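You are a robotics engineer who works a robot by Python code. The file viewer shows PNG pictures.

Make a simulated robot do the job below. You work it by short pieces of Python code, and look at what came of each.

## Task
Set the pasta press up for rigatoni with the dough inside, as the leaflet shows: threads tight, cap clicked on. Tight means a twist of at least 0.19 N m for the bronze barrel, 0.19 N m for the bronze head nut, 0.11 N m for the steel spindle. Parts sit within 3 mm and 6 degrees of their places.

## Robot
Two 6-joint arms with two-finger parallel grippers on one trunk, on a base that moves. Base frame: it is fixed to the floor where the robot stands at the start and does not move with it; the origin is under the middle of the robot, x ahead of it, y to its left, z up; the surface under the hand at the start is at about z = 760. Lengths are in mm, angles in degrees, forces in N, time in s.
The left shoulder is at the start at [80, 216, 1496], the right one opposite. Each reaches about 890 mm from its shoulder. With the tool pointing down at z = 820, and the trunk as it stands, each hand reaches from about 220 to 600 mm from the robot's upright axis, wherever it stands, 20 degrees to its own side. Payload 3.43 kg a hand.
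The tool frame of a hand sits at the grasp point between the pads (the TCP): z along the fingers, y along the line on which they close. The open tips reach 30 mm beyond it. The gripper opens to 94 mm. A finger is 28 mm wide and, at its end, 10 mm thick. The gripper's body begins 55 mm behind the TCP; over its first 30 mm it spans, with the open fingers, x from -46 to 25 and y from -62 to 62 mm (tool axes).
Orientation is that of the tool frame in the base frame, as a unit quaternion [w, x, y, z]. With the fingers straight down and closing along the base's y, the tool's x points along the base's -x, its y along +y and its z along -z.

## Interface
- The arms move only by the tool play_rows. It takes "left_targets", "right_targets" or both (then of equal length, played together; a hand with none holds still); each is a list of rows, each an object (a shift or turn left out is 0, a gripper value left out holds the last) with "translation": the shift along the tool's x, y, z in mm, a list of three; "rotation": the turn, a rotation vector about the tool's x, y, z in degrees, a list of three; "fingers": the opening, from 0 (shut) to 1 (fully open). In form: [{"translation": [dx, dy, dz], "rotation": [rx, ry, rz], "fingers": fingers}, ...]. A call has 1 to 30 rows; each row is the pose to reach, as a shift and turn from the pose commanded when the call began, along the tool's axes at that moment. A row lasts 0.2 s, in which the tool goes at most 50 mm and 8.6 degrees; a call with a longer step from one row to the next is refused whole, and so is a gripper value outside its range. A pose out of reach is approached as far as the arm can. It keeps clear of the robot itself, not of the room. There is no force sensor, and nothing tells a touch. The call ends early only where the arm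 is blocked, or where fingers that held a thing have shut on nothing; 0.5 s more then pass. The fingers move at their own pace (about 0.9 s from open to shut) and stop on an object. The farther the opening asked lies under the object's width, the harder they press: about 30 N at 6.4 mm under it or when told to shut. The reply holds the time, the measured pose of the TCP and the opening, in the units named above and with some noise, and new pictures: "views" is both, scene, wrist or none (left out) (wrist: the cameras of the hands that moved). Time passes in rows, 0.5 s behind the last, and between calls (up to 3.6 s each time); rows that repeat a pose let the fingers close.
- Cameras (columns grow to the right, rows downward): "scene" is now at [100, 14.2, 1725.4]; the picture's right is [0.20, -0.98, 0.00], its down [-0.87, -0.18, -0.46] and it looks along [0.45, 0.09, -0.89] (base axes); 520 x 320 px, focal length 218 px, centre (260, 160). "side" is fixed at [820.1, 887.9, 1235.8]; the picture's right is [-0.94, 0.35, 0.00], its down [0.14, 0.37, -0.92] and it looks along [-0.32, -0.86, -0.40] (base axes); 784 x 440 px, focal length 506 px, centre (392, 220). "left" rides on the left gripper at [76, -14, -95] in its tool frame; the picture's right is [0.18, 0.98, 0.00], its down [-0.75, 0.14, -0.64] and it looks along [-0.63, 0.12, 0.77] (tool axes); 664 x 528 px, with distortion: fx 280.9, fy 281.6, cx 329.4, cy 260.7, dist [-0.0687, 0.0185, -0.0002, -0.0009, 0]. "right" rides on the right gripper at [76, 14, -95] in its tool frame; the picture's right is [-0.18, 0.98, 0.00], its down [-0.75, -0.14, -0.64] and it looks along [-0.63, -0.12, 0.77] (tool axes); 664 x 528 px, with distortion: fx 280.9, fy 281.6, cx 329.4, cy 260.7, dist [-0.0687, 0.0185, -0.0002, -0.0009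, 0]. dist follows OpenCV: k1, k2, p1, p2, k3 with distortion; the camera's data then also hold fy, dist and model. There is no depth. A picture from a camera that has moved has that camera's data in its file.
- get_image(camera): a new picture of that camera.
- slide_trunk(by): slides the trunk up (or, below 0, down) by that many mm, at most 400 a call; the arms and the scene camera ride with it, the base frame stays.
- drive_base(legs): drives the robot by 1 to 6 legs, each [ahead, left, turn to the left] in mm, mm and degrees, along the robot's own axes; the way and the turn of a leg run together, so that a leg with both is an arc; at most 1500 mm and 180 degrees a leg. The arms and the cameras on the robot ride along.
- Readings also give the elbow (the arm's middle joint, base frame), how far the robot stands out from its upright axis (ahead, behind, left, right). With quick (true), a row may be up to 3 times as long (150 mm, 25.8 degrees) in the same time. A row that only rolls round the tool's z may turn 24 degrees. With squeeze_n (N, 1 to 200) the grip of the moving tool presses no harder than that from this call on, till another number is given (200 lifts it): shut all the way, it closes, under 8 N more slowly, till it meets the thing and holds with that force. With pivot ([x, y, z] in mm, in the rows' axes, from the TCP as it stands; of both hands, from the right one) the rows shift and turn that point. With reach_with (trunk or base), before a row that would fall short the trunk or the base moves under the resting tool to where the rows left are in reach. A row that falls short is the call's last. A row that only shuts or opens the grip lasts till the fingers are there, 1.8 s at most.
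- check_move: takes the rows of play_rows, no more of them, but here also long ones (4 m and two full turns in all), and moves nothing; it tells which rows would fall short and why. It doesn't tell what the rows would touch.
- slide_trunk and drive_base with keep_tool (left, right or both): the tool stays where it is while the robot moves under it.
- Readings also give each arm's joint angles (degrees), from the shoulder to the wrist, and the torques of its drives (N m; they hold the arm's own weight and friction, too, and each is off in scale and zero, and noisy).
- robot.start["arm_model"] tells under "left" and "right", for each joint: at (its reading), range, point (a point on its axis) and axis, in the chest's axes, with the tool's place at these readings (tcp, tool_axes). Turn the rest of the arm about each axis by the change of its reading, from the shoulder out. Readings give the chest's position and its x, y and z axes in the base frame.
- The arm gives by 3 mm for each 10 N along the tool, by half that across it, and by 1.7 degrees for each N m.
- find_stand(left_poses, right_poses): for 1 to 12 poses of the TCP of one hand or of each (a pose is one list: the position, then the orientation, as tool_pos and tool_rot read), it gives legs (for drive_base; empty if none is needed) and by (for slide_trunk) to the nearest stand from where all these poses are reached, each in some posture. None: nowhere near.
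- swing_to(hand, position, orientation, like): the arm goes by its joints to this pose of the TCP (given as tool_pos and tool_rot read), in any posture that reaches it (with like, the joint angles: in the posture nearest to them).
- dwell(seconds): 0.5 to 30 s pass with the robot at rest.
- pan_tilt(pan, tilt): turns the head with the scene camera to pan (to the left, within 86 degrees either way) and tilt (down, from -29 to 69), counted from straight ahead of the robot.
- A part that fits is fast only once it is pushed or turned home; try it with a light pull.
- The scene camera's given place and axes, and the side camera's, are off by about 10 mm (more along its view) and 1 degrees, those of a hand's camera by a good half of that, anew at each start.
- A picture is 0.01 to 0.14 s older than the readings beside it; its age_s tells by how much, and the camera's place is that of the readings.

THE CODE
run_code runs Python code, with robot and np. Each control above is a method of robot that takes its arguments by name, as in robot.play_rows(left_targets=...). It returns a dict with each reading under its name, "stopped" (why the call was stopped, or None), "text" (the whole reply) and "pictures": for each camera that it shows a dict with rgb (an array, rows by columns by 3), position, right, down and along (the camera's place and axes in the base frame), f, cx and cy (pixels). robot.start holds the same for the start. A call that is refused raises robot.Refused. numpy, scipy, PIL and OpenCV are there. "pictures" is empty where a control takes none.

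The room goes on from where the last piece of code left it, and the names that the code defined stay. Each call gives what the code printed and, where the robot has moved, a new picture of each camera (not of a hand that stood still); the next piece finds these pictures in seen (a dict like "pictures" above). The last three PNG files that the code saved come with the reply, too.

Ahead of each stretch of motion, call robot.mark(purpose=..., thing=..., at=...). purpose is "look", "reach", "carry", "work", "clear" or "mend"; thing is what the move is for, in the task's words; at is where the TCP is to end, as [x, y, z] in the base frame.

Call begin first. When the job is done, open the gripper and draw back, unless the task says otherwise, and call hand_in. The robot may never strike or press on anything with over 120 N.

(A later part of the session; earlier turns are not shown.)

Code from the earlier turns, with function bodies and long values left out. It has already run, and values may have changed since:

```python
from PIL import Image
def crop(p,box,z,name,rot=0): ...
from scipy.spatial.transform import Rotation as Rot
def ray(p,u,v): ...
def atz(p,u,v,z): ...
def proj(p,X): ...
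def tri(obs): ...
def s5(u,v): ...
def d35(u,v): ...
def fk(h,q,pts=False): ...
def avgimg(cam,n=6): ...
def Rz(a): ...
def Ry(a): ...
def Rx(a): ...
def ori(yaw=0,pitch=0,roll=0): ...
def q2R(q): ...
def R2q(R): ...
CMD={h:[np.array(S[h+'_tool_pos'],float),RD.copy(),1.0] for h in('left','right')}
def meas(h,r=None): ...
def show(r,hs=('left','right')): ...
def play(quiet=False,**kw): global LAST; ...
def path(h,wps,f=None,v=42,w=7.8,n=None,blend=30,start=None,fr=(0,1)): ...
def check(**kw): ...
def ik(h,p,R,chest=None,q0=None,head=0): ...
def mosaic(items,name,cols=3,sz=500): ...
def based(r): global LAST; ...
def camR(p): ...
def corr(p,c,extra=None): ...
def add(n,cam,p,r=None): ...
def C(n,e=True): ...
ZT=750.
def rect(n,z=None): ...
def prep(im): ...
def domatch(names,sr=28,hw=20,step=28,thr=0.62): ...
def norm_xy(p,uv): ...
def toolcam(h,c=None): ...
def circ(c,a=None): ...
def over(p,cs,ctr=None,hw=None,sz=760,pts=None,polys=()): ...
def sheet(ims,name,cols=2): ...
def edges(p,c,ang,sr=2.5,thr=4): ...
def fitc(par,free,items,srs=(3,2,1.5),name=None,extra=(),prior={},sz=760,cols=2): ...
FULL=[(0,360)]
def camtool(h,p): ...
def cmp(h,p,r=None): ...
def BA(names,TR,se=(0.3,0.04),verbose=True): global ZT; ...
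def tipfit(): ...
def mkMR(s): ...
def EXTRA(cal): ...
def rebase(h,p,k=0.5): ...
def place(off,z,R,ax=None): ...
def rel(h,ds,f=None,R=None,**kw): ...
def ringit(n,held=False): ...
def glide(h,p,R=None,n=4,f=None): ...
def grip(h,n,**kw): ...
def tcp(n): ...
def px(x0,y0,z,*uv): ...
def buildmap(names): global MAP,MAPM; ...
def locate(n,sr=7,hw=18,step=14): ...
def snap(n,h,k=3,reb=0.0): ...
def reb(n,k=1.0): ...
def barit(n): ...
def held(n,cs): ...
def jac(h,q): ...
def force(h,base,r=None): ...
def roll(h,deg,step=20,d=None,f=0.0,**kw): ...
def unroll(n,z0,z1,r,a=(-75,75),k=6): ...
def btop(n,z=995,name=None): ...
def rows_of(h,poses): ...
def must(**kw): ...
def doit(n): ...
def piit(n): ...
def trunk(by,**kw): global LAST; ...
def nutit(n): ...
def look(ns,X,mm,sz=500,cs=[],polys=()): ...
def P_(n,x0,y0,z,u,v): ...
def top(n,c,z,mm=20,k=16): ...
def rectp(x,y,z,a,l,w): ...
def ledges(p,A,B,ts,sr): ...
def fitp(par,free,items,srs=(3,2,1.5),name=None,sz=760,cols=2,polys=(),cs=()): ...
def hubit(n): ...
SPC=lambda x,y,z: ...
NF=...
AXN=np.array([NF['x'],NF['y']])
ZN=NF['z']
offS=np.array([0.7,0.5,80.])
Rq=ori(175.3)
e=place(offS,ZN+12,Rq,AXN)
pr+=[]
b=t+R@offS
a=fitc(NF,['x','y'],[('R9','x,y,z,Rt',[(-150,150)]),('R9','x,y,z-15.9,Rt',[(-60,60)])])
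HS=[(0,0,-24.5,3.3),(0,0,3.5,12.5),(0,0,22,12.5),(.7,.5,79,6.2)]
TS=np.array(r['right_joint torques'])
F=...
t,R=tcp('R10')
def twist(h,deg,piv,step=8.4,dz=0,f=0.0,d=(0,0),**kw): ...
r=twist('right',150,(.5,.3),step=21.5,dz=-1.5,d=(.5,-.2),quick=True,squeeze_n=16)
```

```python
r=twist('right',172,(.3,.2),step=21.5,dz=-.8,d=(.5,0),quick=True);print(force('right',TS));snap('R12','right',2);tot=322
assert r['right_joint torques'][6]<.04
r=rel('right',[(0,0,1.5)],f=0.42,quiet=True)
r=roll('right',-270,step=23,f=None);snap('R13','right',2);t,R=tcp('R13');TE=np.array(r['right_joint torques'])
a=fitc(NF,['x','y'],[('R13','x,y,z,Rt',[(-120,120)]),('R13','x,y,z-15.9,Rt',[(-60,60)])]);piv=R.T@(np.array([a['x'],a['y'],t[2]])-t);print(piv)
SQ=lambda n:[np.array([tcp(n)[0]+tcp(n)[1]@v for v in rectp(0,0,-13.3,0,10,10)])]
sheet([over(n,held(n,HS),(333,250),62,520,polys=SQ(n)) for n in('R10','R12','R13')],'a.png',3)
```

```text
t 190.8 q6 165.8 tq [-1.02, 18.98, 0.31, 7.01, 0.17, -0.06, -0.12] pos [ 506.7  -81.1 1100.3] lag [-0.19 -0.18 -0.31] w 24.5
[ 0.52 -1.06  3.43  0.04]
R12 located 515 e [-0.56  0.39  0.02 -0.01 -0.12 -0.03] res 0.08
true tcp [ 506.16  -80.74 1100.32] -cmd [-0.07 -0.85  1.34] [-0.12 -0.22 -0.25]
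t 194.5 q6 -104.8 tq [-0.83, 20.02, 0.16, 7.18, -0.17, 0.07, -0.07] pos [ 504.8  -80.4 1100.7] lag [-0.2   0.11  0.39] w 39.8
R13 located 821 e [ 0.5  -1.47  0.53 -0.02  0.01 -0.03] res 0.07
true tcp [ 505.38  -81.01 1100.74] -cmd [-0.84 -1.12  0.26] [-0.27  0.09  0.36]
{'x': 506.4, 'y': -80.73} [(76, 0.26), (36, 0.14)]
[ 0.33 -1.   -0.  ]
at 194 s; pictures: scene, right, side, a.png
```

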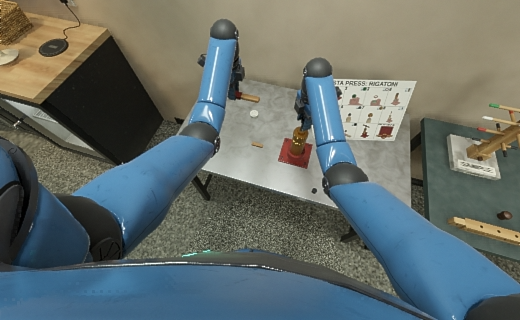

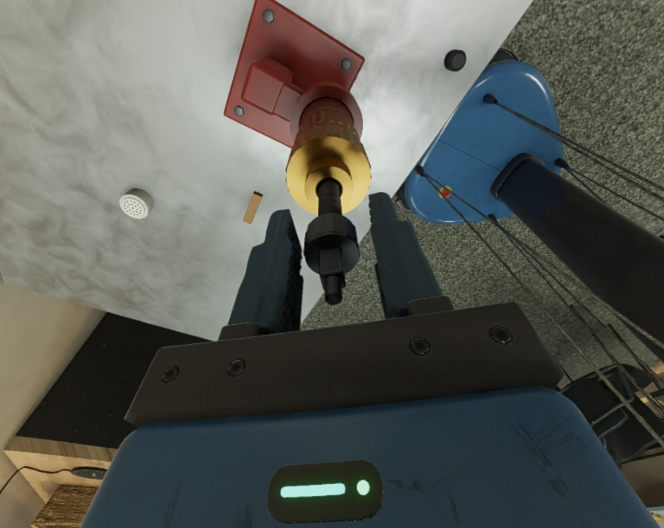

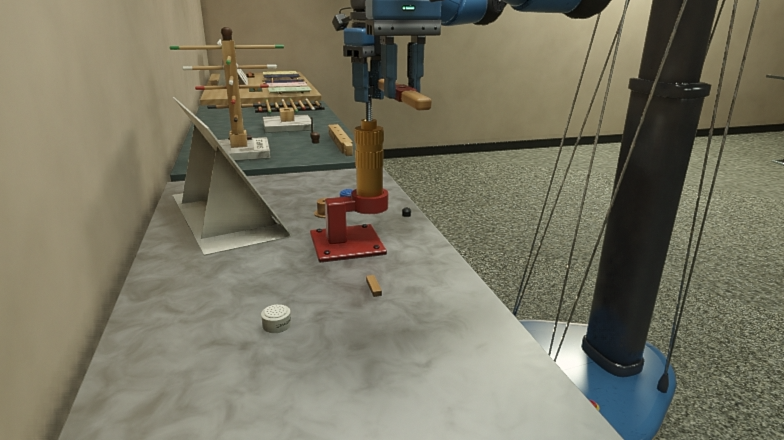

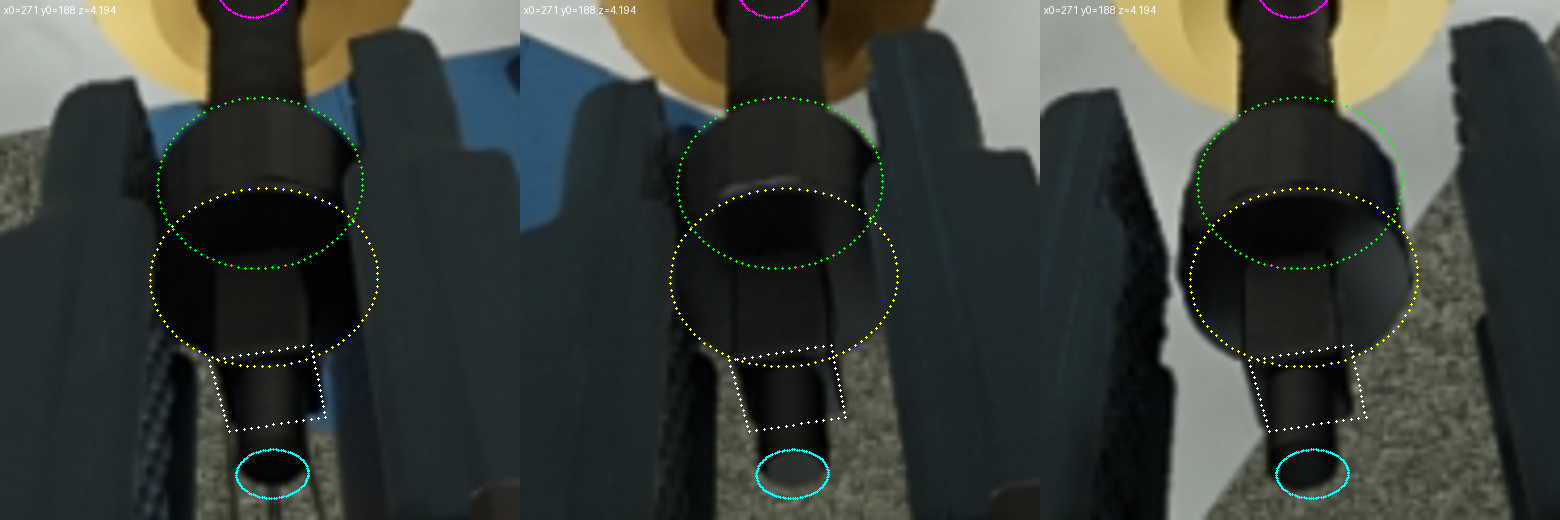

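```python
p=CMD['right'][0]+R@np.array([.3,-1.0,0]);r=play(right=[(p,CMD['right'][1],0.36),(p,CMD['right'][1],0)],squeeze_n=16,quiet=True)
for a in(30,90,90,60):
    r=twist('right',a,(0,0),step=22.5,dz=-a/90,quick=True);tot+=a
    if r['right_joint torques'][6]>.04:break
print(tot,force('right',TE));snap('R14','right',2)
sheet([over(n,held(n,HS),(333,250),62,520,polys=SQ(n)) for n in('R13','R14')],'a.png',3)
```

```text
t 196.4 q6 -74.3 tq [-0.87, 20.8, 0.12, 7.14, -0.06, -0.23, -0.12] pos [ 505.9  -80.2 1099.6] lag [-0.24 -0.09 -0.06] w 24.5
t 197.6 q6 15.6 tq [-1.66, 18.64, 0.24, 7.08, 0.03, -0.21, -0.1] pos [ 507.3  -79.7 1098.7] lag [-0.12  0.11 -0.09] w 24.5
t 198.7 q6 105.4 tq [-1.42, 20.9, 0.65, 7.98, -0.04, -0.33, -0.1] pos [ 506.8  -80.8 1098.1] lag [0.24 0.09 0.1 ] w 24.5
t 199.8 q6 165.7 tq [-0.45, 20.83, 0.57, 7.71, -0.05, -0.16, -0.14] pos [ 506.9  -80.3 1098.2] lag [ 0.29 -0.15 -0.2 ] w 24.5
592 [ 1.04  0.45 -2.22 -0.06]
R14 located 516 e [-0.31  0.05 -0.17 -0.04  0.03  0.03] res 0.08
true tcp [ 506.95  -80.6  1097.38] -cmd [-0.27 -1.02 -0.1 ] [ 0.17 -0.22 -0.16]
at 200 s; pictures: scene, right, side, a.png
```

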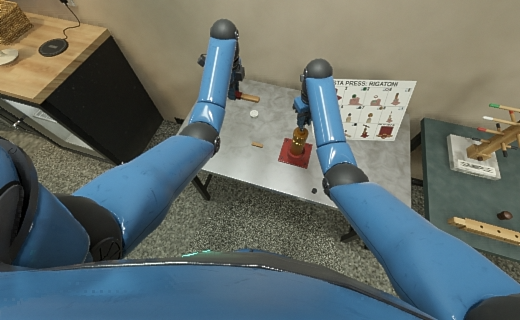

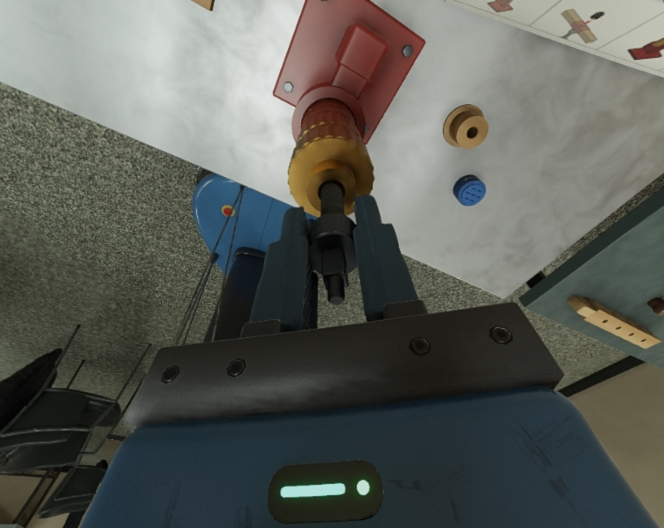

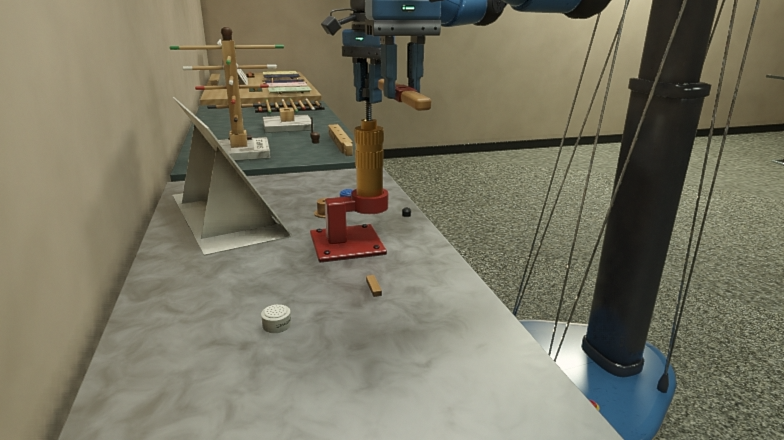

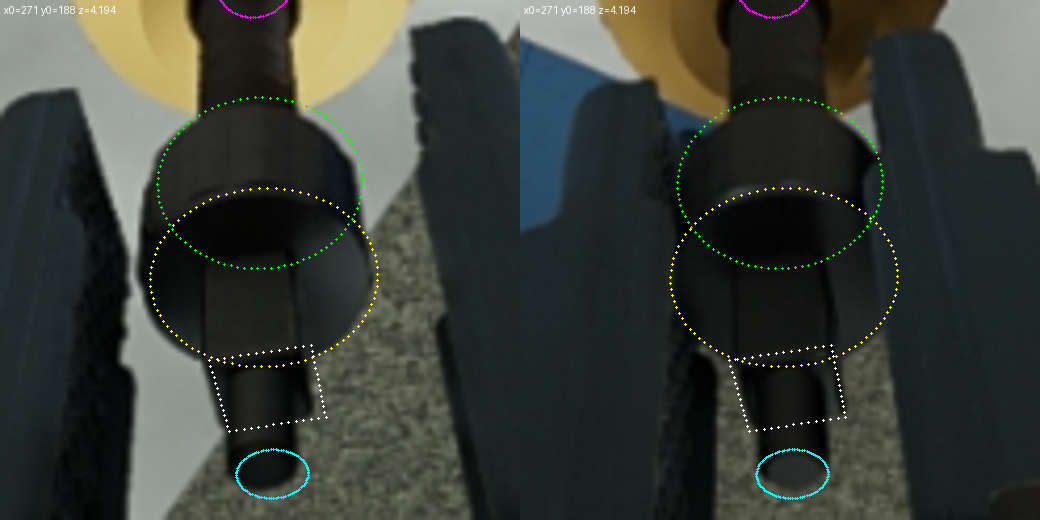

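```python
r=rel('right',[(0,0,0)],f=0.42,quiet=True)
r=roll('right',-330,step=23.6,f=None)
r=grip('right',16,quiet=True)
for a in(118,90,88,16,18):
    r=twist('right',a,(0,0),step=23,dz=-a/90,quick=True);tot+=a
    if r['right_joint torques'][6]>.02:break
print(tot,force('right',TE));snap('R15','right',2)
sheet([over(n,held(n,HS),(333,250),62,520,polys=SQ(n)) for n in('R14','R15')],'a.png',3)
```

```text
t 204.1 q6 -164.6 tq [-0.35, 20.23, 0.49, 7.53, -0.14, 0.11, -0.05] pos [ 506.9  -80.  1098.1] lag [0.   0.   0.14] w 39.6
t 206.9 q6 -46.4 tq [-0.72, 19.72, 1.15, 7.31, 0.03, -0.39, -0.12] pos [ 507.2  -81.9 1095.6] lag [ 0.16 -0.03 -0.05] w 24.3
t 208.0 q6 43.5 tq [-1.19, 20.45, 0.6, 7.71, -0.05, -0.19, -0.03] pos [ 507.   -81.1 1093.6] lag [-0.07 -0.34 -0.01] w 24.3
t 209.3 q6 131.7 tq [-0.83, 20.51, 0.26, 7.43, -0.02, -0.11, -0.06] pos [ 506.4  -80.8 1093.9] lag [-0.19 -0.13 -0.14] w 24.3
t 209.8 q6 147.6 tq [-1.28, 19.75, 0.44, 6.65, 0.05, -0.3, -0.14] pos [ 506.3  -80.7 1093.7] lag [-0.1  -0.05  0.04] w 24.3
t 210.4 q6 165.7 tq [-0.07, 20.28, 0.55, 6.88, 0.0, -0.33, -0.2] pos [ 506.3  -80.7 1093.5] lag [-0.11 -0.03 -0.17] w 24.3
922 [ 1.69  0.94 -0.99 -0.11]
R15 located 521 e [-1.42 -0.78  0.38  0.06 -0.05  0.04] res 0.08
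true tcp [ 507.2   -80.4  1093.76] -cmd [-0.03 -0.82 -0.05] [-0.1  -0.06 -0.13]
at 210 s; pictures: scene, right, side, a.png
```

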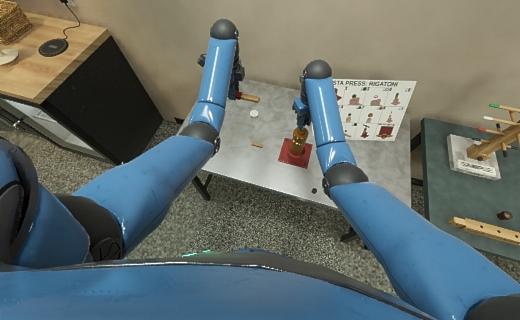

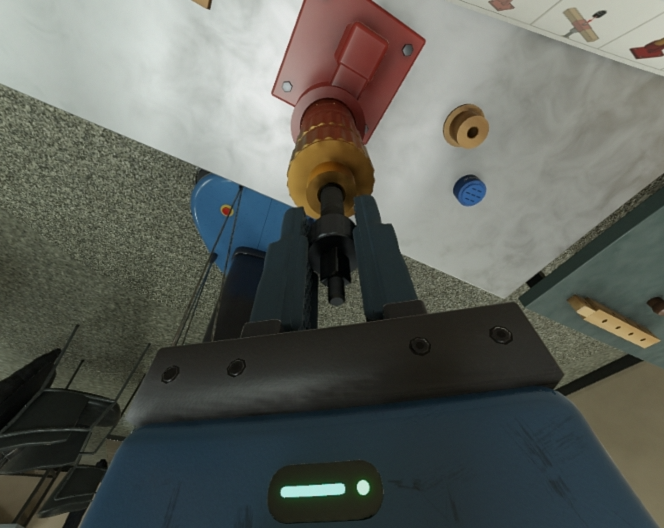

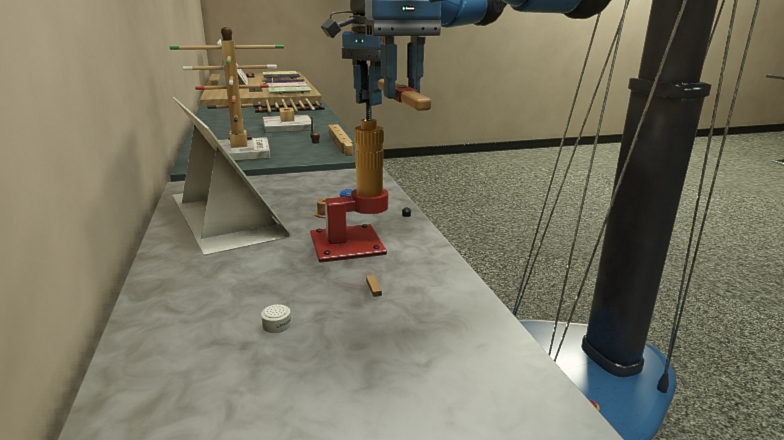

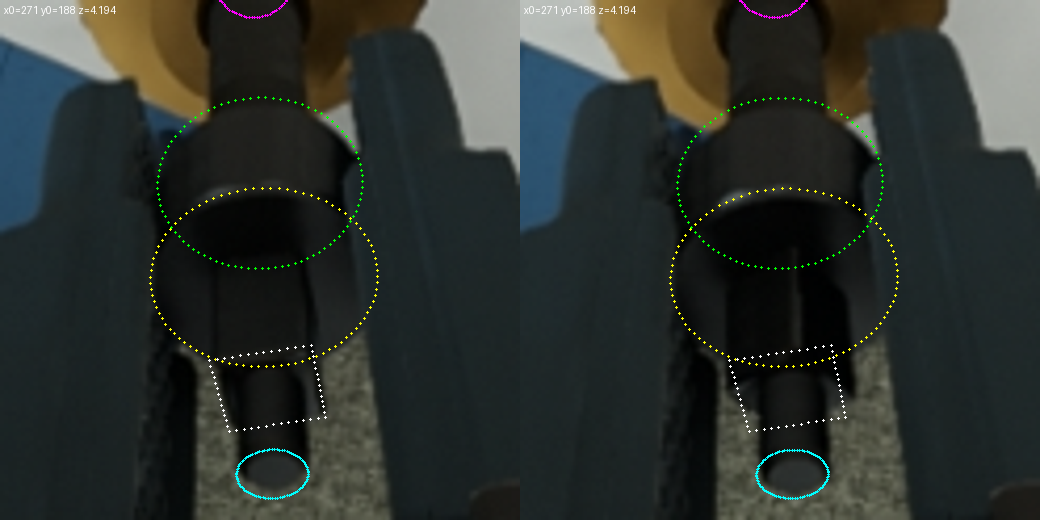

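```python
def bite(back,chunks):
    global tot,r
    r=rel('right',[(0,0,0)],f=0.42,quiet=True)
    r=roll('right',-back,step=23.6,f=None)
    r=grip('right',16,quiet=True)
    for a in chunks:
        r=twist('right',a,(0,0),step=23,dz=-a/90,quick=True);tot+=a
        if r['right_joint torques'][6]>.02:break
    print(tot,force('right',TE))
bite(330,(68,89,91,82));snap('R16','right',2)
sheet([over(n,held(n,HS),(333,250),62,520,polys=SQ(n)) for n in('R15','R16')],'a.png',3)
```

```text
t 214.8 q6 -164.6 tq [-1.02, 20.59, 0.55, 7.26, 0.01, -0.11, -0.03] pos [ 506.1  -80.7 1092.8] lag [0.11 0.12 0.02] w 39.6
t 216.9 q6 -96.5 tq [1.13, 21.16, 0.82, 8.06, -0.67, -0.11, -0.07] pos [ 505.2  -79.  1093.5] lag [0.32 0.07 0.02] w 24.2
t 218.3 q6 -7.3 tq [-0.53, 19.27, 0.11, 7.32, -0.09, -0.54, -0.06] pos [ 507.3  -80.7 1091.8] lag [ 0.    0.   -0.06] w 24.2
t 219.6 q6 83.6 tq [-0.84, 19.95, 0.68, 7.89, -0.1, -0.1, -0.1] pos [ 506.7  -80.5 1090.6] lag [ 0.06  0.1  -0.14] w 24.2
t 220.8 q6 165.8 tq [-0.73, 21.41, 0.16, 8.64, -0.11, 0.49, -0.1] pos [ 506.3  -80.1 1089.6] lag [ 0.    0.   -0.31] w 24.2
1252 [-1.86 -0.65 -2.18 -0.03]
R16 located 519 e [ 0.66  0.41  0.32 -0.   -0.03 -0.01] res 0.07
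true tcp [ 507.07  -80.84 1090.16] -cmd [-0.16 -1.25  0.01] [ 0.08 -0.1  -0.28]
at 221 s; pictures: scene, right, side, a.png
```

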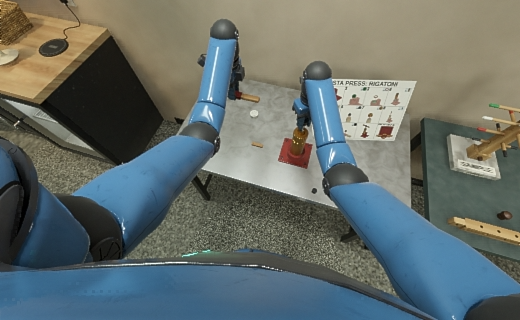

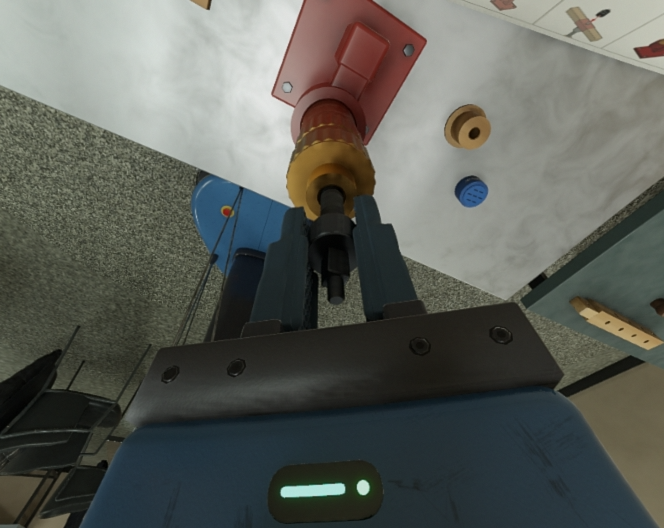

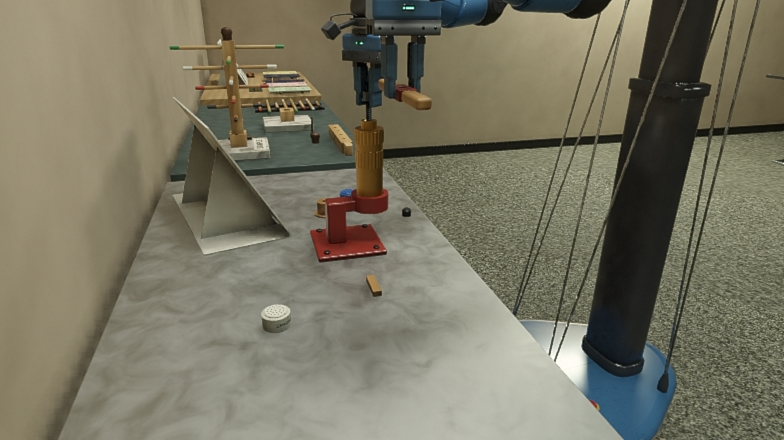

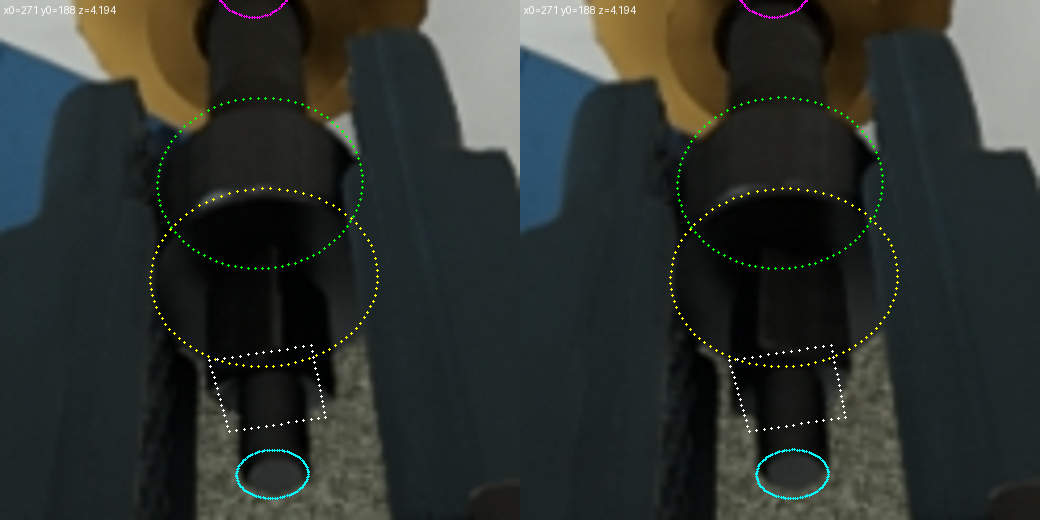

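```python
bite(240,(96,80,8));snap('R17','right',2)
sheet([over(n,held(n,HS),(333,250),62,520,polys=SQ(n)) for n in('R14','R17')],'a.png',3)
```

```text
t 224.1 q6 -74.5 tq [-0.95, 19.39, 0.94, 7.28, -0.11, 0.01, -0.06] pos [ 506.3  -79.3 1089.6] lag [0.07 0.25 0.26] w 39.1
t 226.9 q6 21.5 tq [-0.66, 18.5, 0.87, 7.0, 0.13, -0.17, -0.13] pos [ 508.4  -80.1 1090. ] lag [-0.23 -0.22  0.18] w 24.6
t 228.3 q6 101.4 tq [-1.02, 18.67, 0.49, 7.7, -0.04, -0.28, 0.1] pos [ 507.2  -81.4 1088.2] lag [0.   0.   0.24] w 24.5
1428 [ 1.96 -0.14 -0.62  0.17]
R17 located 174 e [-0.49 -0.16 -0.14 -0.01 -0.04  0.05] res 0.09
true tcp [ 507.15  -80.55 1087.89] -cmd [-0.07 -0.97 -0.3 ] [ 0.05 -0.07  0.12]
at 228 s; pictures: scene, right, side, a.png
```

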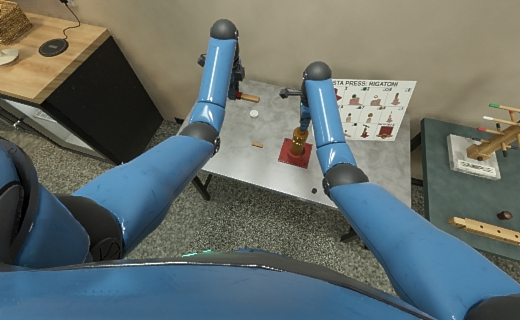

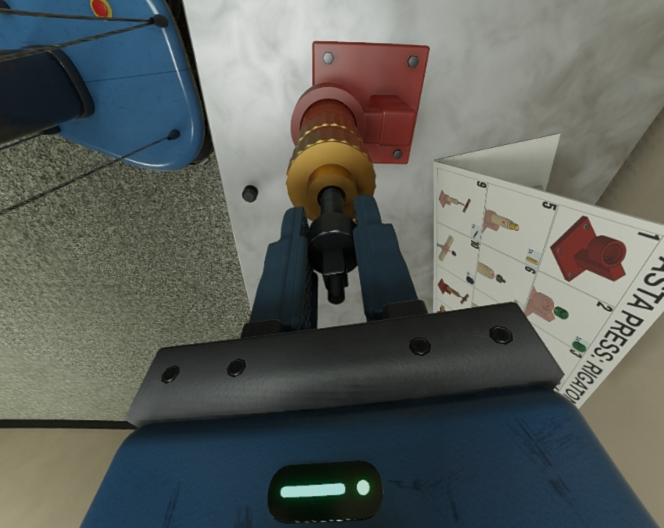

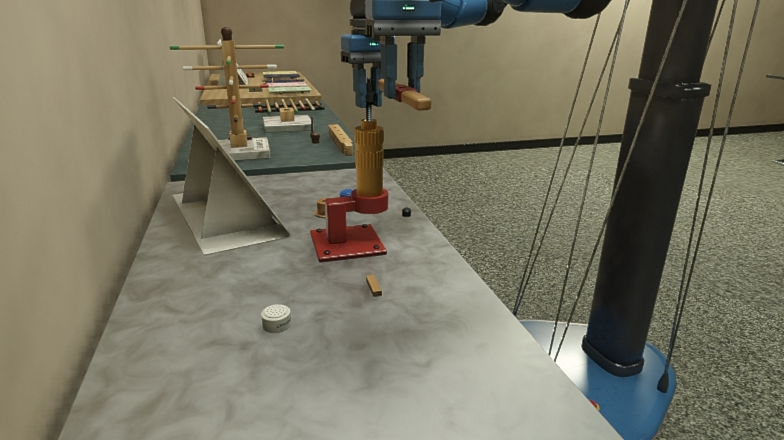

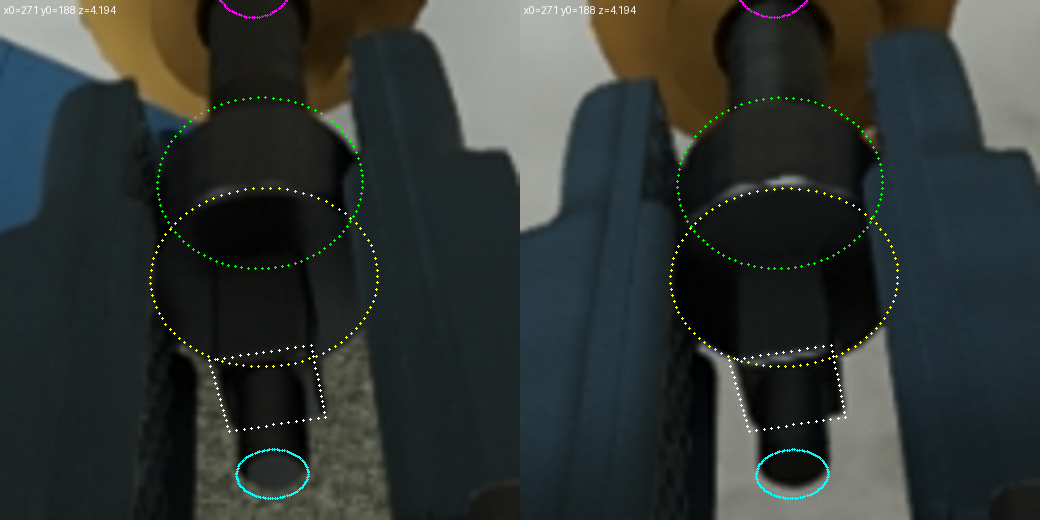

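```python
for a in(8,5,3):
    r=twist('right',a,(0,0));tot+=a
    if r['right_joint torques'][6]>.27:break
print(tot);snap('R18','right',4)
sheet([over(n,held(n,HS),(333,270),40,760,polys=SQ(n)) for n in('R17','R18')],'a.png',3)
t,R=tcp('R18');print(np.degrees(np.arctan2(-R[1,0],-R[0,0])))
sheet(look(['L8','L13','S13','L7'],[372,-203,770],22,500),'b.png',2)
```

```text
t 228.8 q6 109.4 tq [-0.95, 19.96, 0.13, 7.55, 0.04, -0.15, 0.04] pos [ 507.5  -80.5 1086.9] lag [0.   0.   0.05] w 24.6
t 229.3 q6 114.4 tq [-0.56, 20.21, 0.66, 7.1, 0.02, -0.33, 0.0] pos [ 507.2  -78.2 1087.9] lag [0.08 0.08 0.19] w 24.5
t 229.8 q6 117.2 tq [0.19, 20.42, 0.76, 6.94, -0.25, -0.16, 0.04] pos [ 506.1  -80.9 1087.4] lag [0.   0.   0.26] w 24.7
1444
R18 located 112 e [ 0.75  0.57  0.18 -0.08 -0.04 -0.08] res 0.11
true tcp [ 507.9   -79.63 1087.96] -cmd [ 0.68 -0.04 -0.23] [ 0.09 -0.01  0.29]
-98.40686404975624
at 230 s; pictures: scene, right, side, a.png, b.png
```

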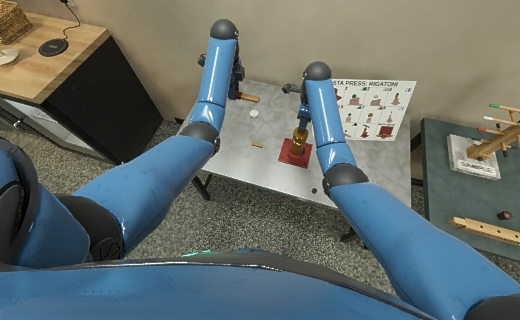

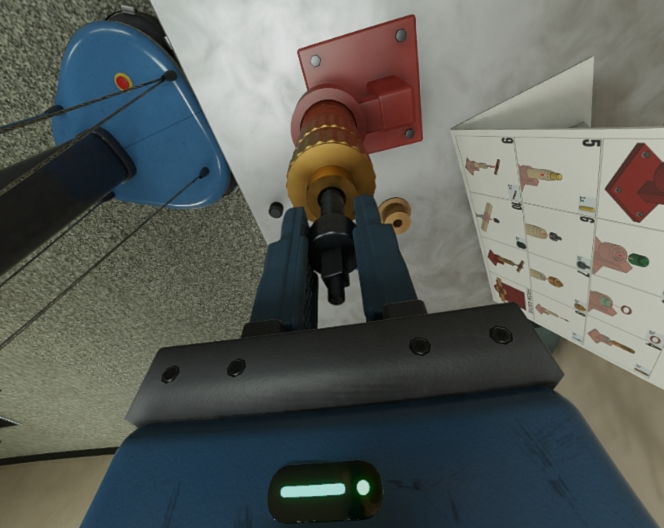

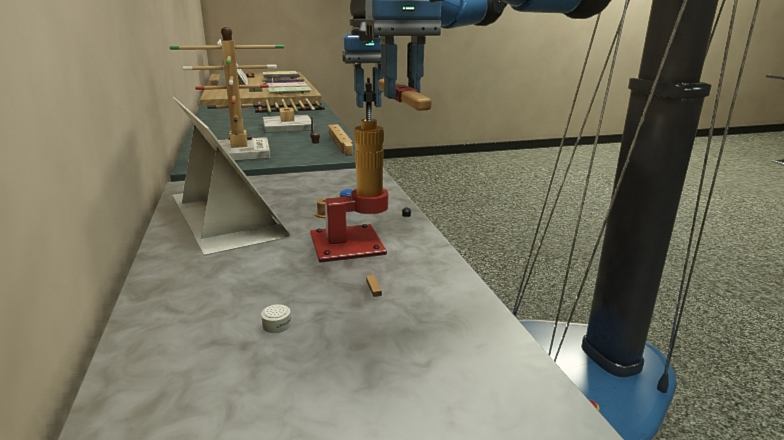

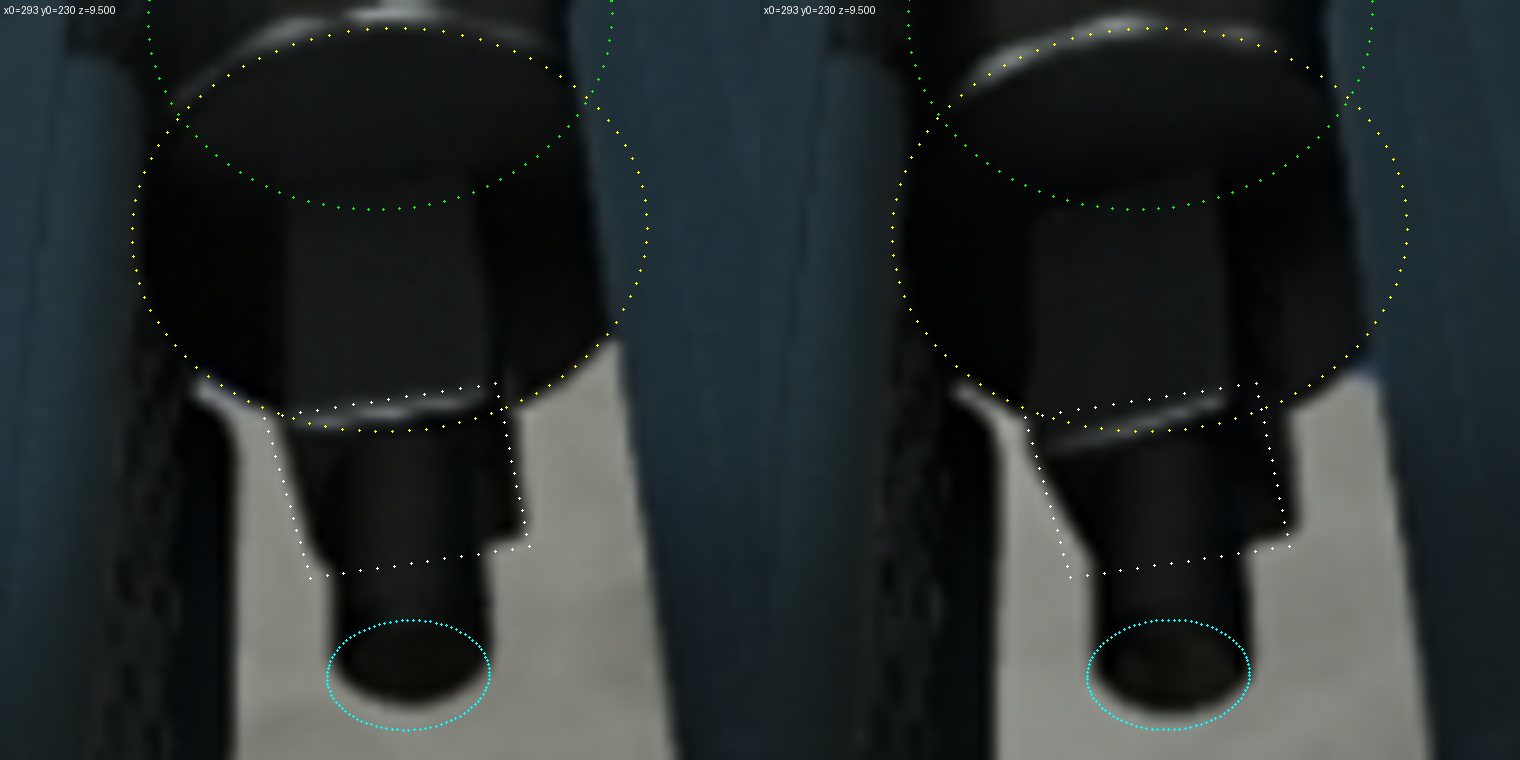

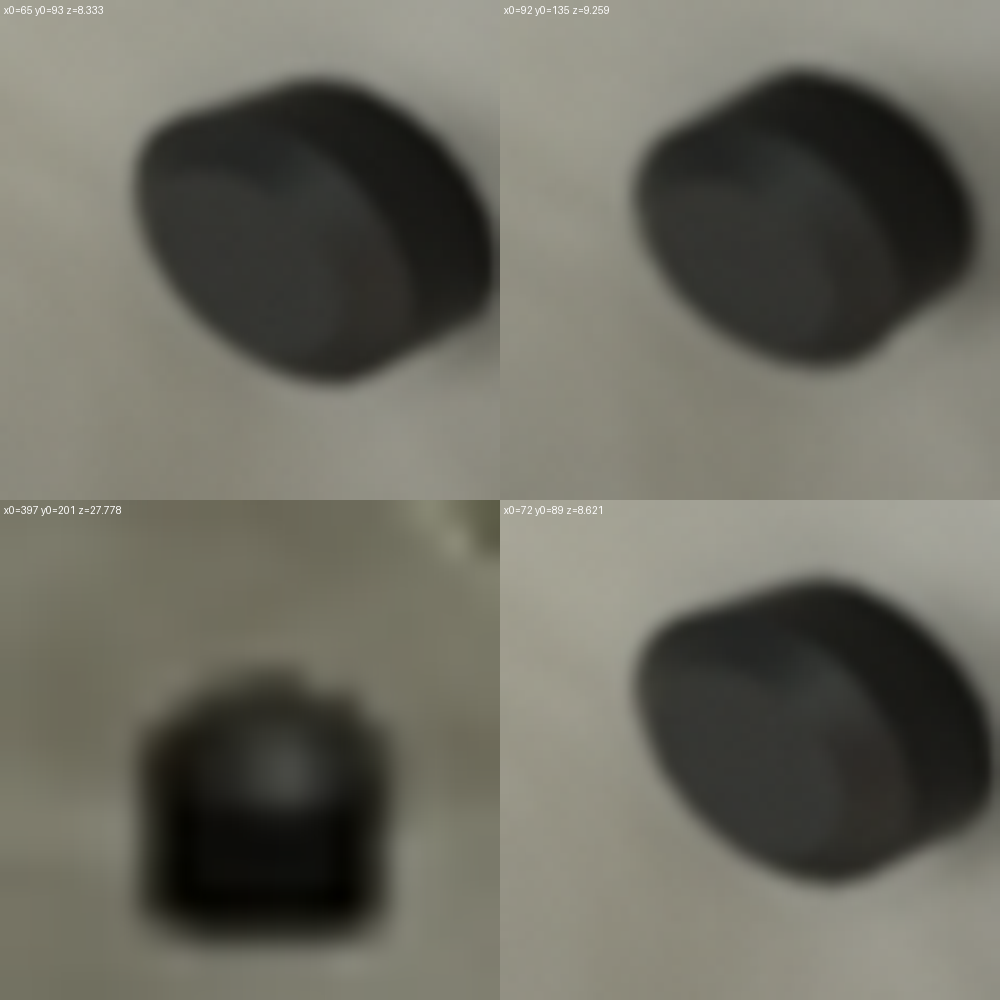

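```python
r=grip('right',200,quiet=True);print(r['right_gripper_width']);ns=[]
for i,a in enumerate((6,5)):
    r=twist('right',a,(0,0));tot+=a;snap(f'R19_{i}','right',4);ns.append(f'R19_{i}')
    if r['right_joint torques'][6]>.27:break
def gam(a,g=.55):return (255*(np.asarray(a)/255.)**g).astype(np.uint8)
ZQ=1087.9+13.3
for n in ['R17','R18']+ns:t,R=tcp(n);print(n,np.degrees(np.arctan2(-R[1,0],-R[0,0])))
Image.fromarray(gam(np.hstack([top(n,tcp(n)[0],tcp(n)[0][2]+13.3,10,20) for n in ['R17','R18']+ns]))).save('a.png')
```

```text
24.6
t 230.8 q6 123.0 tq [-0.86, 20.48, 0.67, 7.4, -0.07, -0.18, 0.16] pos [ 506.1  -80.8 1087.4] lag [ 0.07 -0.09  0.64] w 24.2
R19_0 located 145 e [ 0.08 -0.36  0.3  -0.01  0.03  0.03] res 0.07
true tcp [ 507.66  -79.67 1087.98] -cmd [ 0.43 -0.09 -0.21] [ 0.08 -0.06  0.49]
t 231.4 q6 127.9 tq [-0.71, 20.37, 0.72, 7.63, -0.12, -0.19, 0.29] pos [ 506.1  -80.7 1087.4] lag [ 0.16 -0.03  0.58] w 24.3
R19_1 located 174 e [ 0.42 -0.53  0.31  0.04  0.    0.05] res 0.06
true tcp [ 507.84  -79.69 1088.28] -cmd [ 0.61 -0.1   0.09] [ 0.09 -0.03  0.57]
R17 -82.58441043568881
R18 -98.40686404975624
R19_0 -104.20589169328449
R19_1 -109.13017139230396
at 231 s; pictures: scene, right, side, a.png
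```

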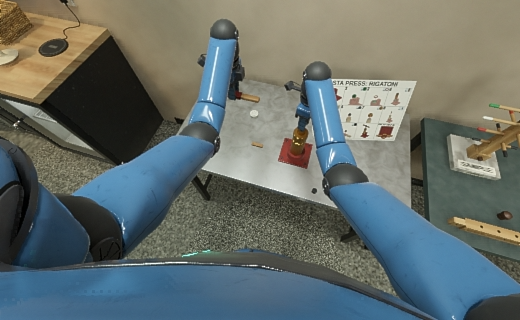

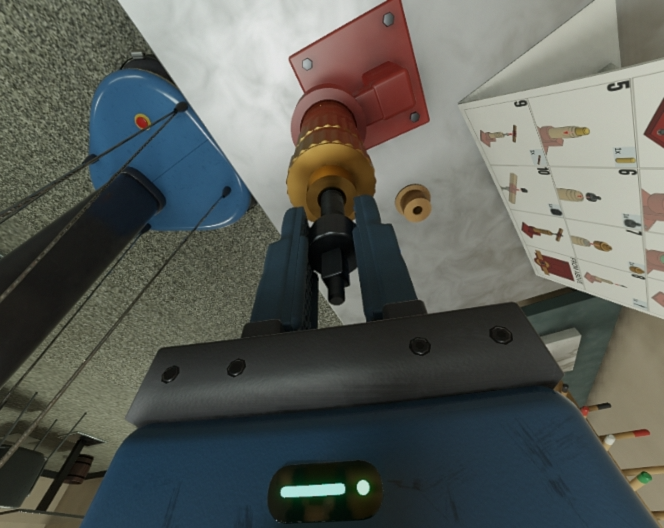

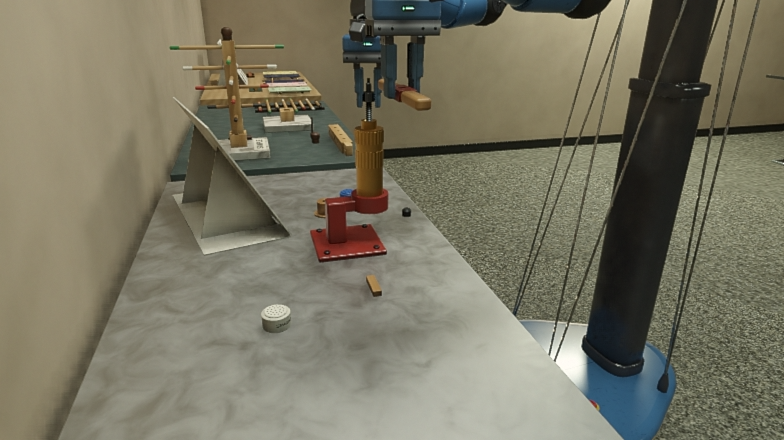

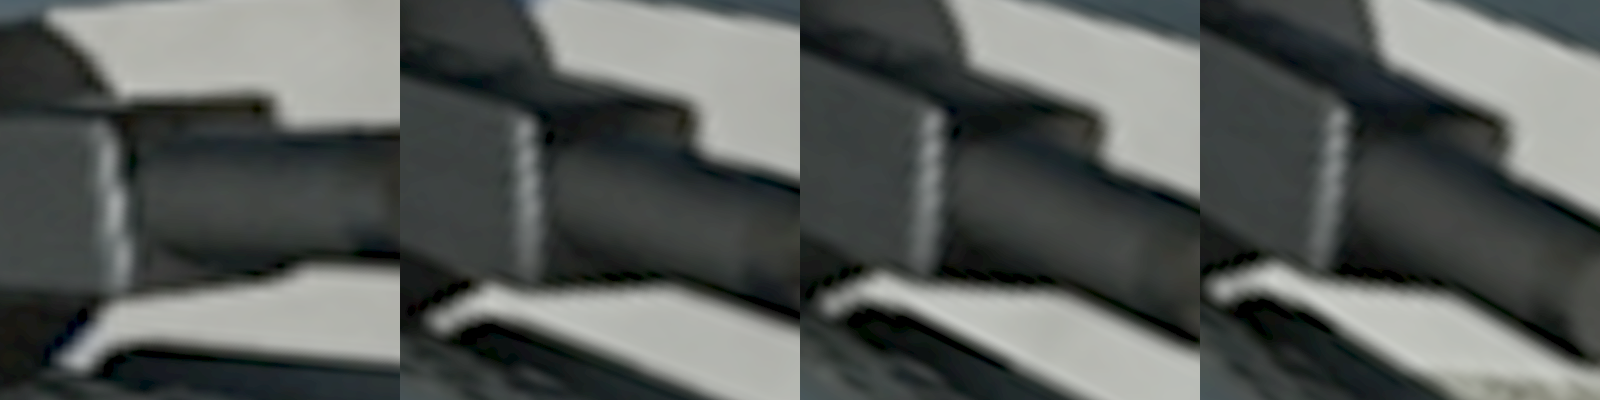

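```python
robot.mark(purpose='clear',thing='steel spindle',at=[*AXN,1148])
p,R,_=CMD['right'];pr=[(p,R,0.45)]+path('right',[(p+[0,0,60],ori(-95))],v=30,f=.5);must(right=pr)
r=play(right=pr);snap('R20','right',5);add('S18','side',avgimg('side',8))
Image.fromarray(gam(np.hstack([top('R20',(507,-80.3),z,16,20) for z in(1101.2,1084.4)]))).save('a.png')
SQ0=dict(x=507,y=-80.3,z=1101.2,a=-6,s=9.6)
cs=[(507,-80.3,1112,3.3),(507,-80.3,1084.4,12.5),(507,-80.3,1066,12.5),(*AXN,ZN,15.9)];pl=[rectp(507,-80.3,z,-6,9.6,9.6) for z in(1101.2,1084.4)]
sheet([Image.fromarray(gam(x,.7)) for x in look(['R20'],[507,-80.3,1090],24,760,cs,pl)+look(['S18'],[507,-80.3,1075],50,760,cs,pl)],'b.png')
X,e=tri([P_('L8',65,93,8.333,238,265),P_('L13',92,135,9.259,735-500,265),P_('S13',397,201,27.778,265,720-500)]);print(X,e)
CP=fitc(dict(x=X[0],y=X[1],z=X[2],rt=9,zs=X[2]-4,R=12,zb=ZT+.3),['x','y','z','rt','zs','R'],[it for n in('L8','L9','L7') for it in((n,'x,y,z,rt',FULL),(n,'x,y,zs,R',[(-110,110)]),(n,'x,y,zb,R',[(-80,80)]))]+[('S13','x,y,zb,R',[(-85,85)]),('L19','x,y,zb,R',[(-85,85)]),('L19','x,y,z,rt',[(130,230)])],name='c.png',sz=400,cols=3)
```

```text
every row is in reach
t 233.1 stopped: None chest [-122.7, -52.2, 1508.0]
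right [ 507.6  -78.7 1148.8] err [0.37 0.88 0.61] rot err [-0.01 -0.16  0.06] w 47.1 
  q [-18.3, 42.2, 0.0, 71.0, 0.1, -112.9, 113.8] tq [-1.39, 20.96, 0.33, 7.45, 0.03, -0.09, -0.05]
R20 located 289 e [-0.57  0.39 -0.91  0.05 -0.02  0.07] res 0.06
true tcp [ 507.12  -79.26 1147.78] -cmd [-0.11  0.32 -0.41] [ 0.11 -0.2   0.1 ]
[ 373.59 -199.45  777.36] [0.2, 0.5, 0.7]
{'x': 374.33, 'y': -198.02, 'z': 779.24, 'rt': 8.35, 'zs': 774.28, 'R': 11.79} [(94, 0.52), (64, 0.19), (54, 0.16), (93, 0.36), (64, 0.44), (54, 0.34), (94, 0.36), (64, 0.25), (54, 0.1), (57, 0.38), (57, 0.41), (31, 0.68)]
at 233 s; pictures: scene, right, side, a.png, b.png, c.png
```

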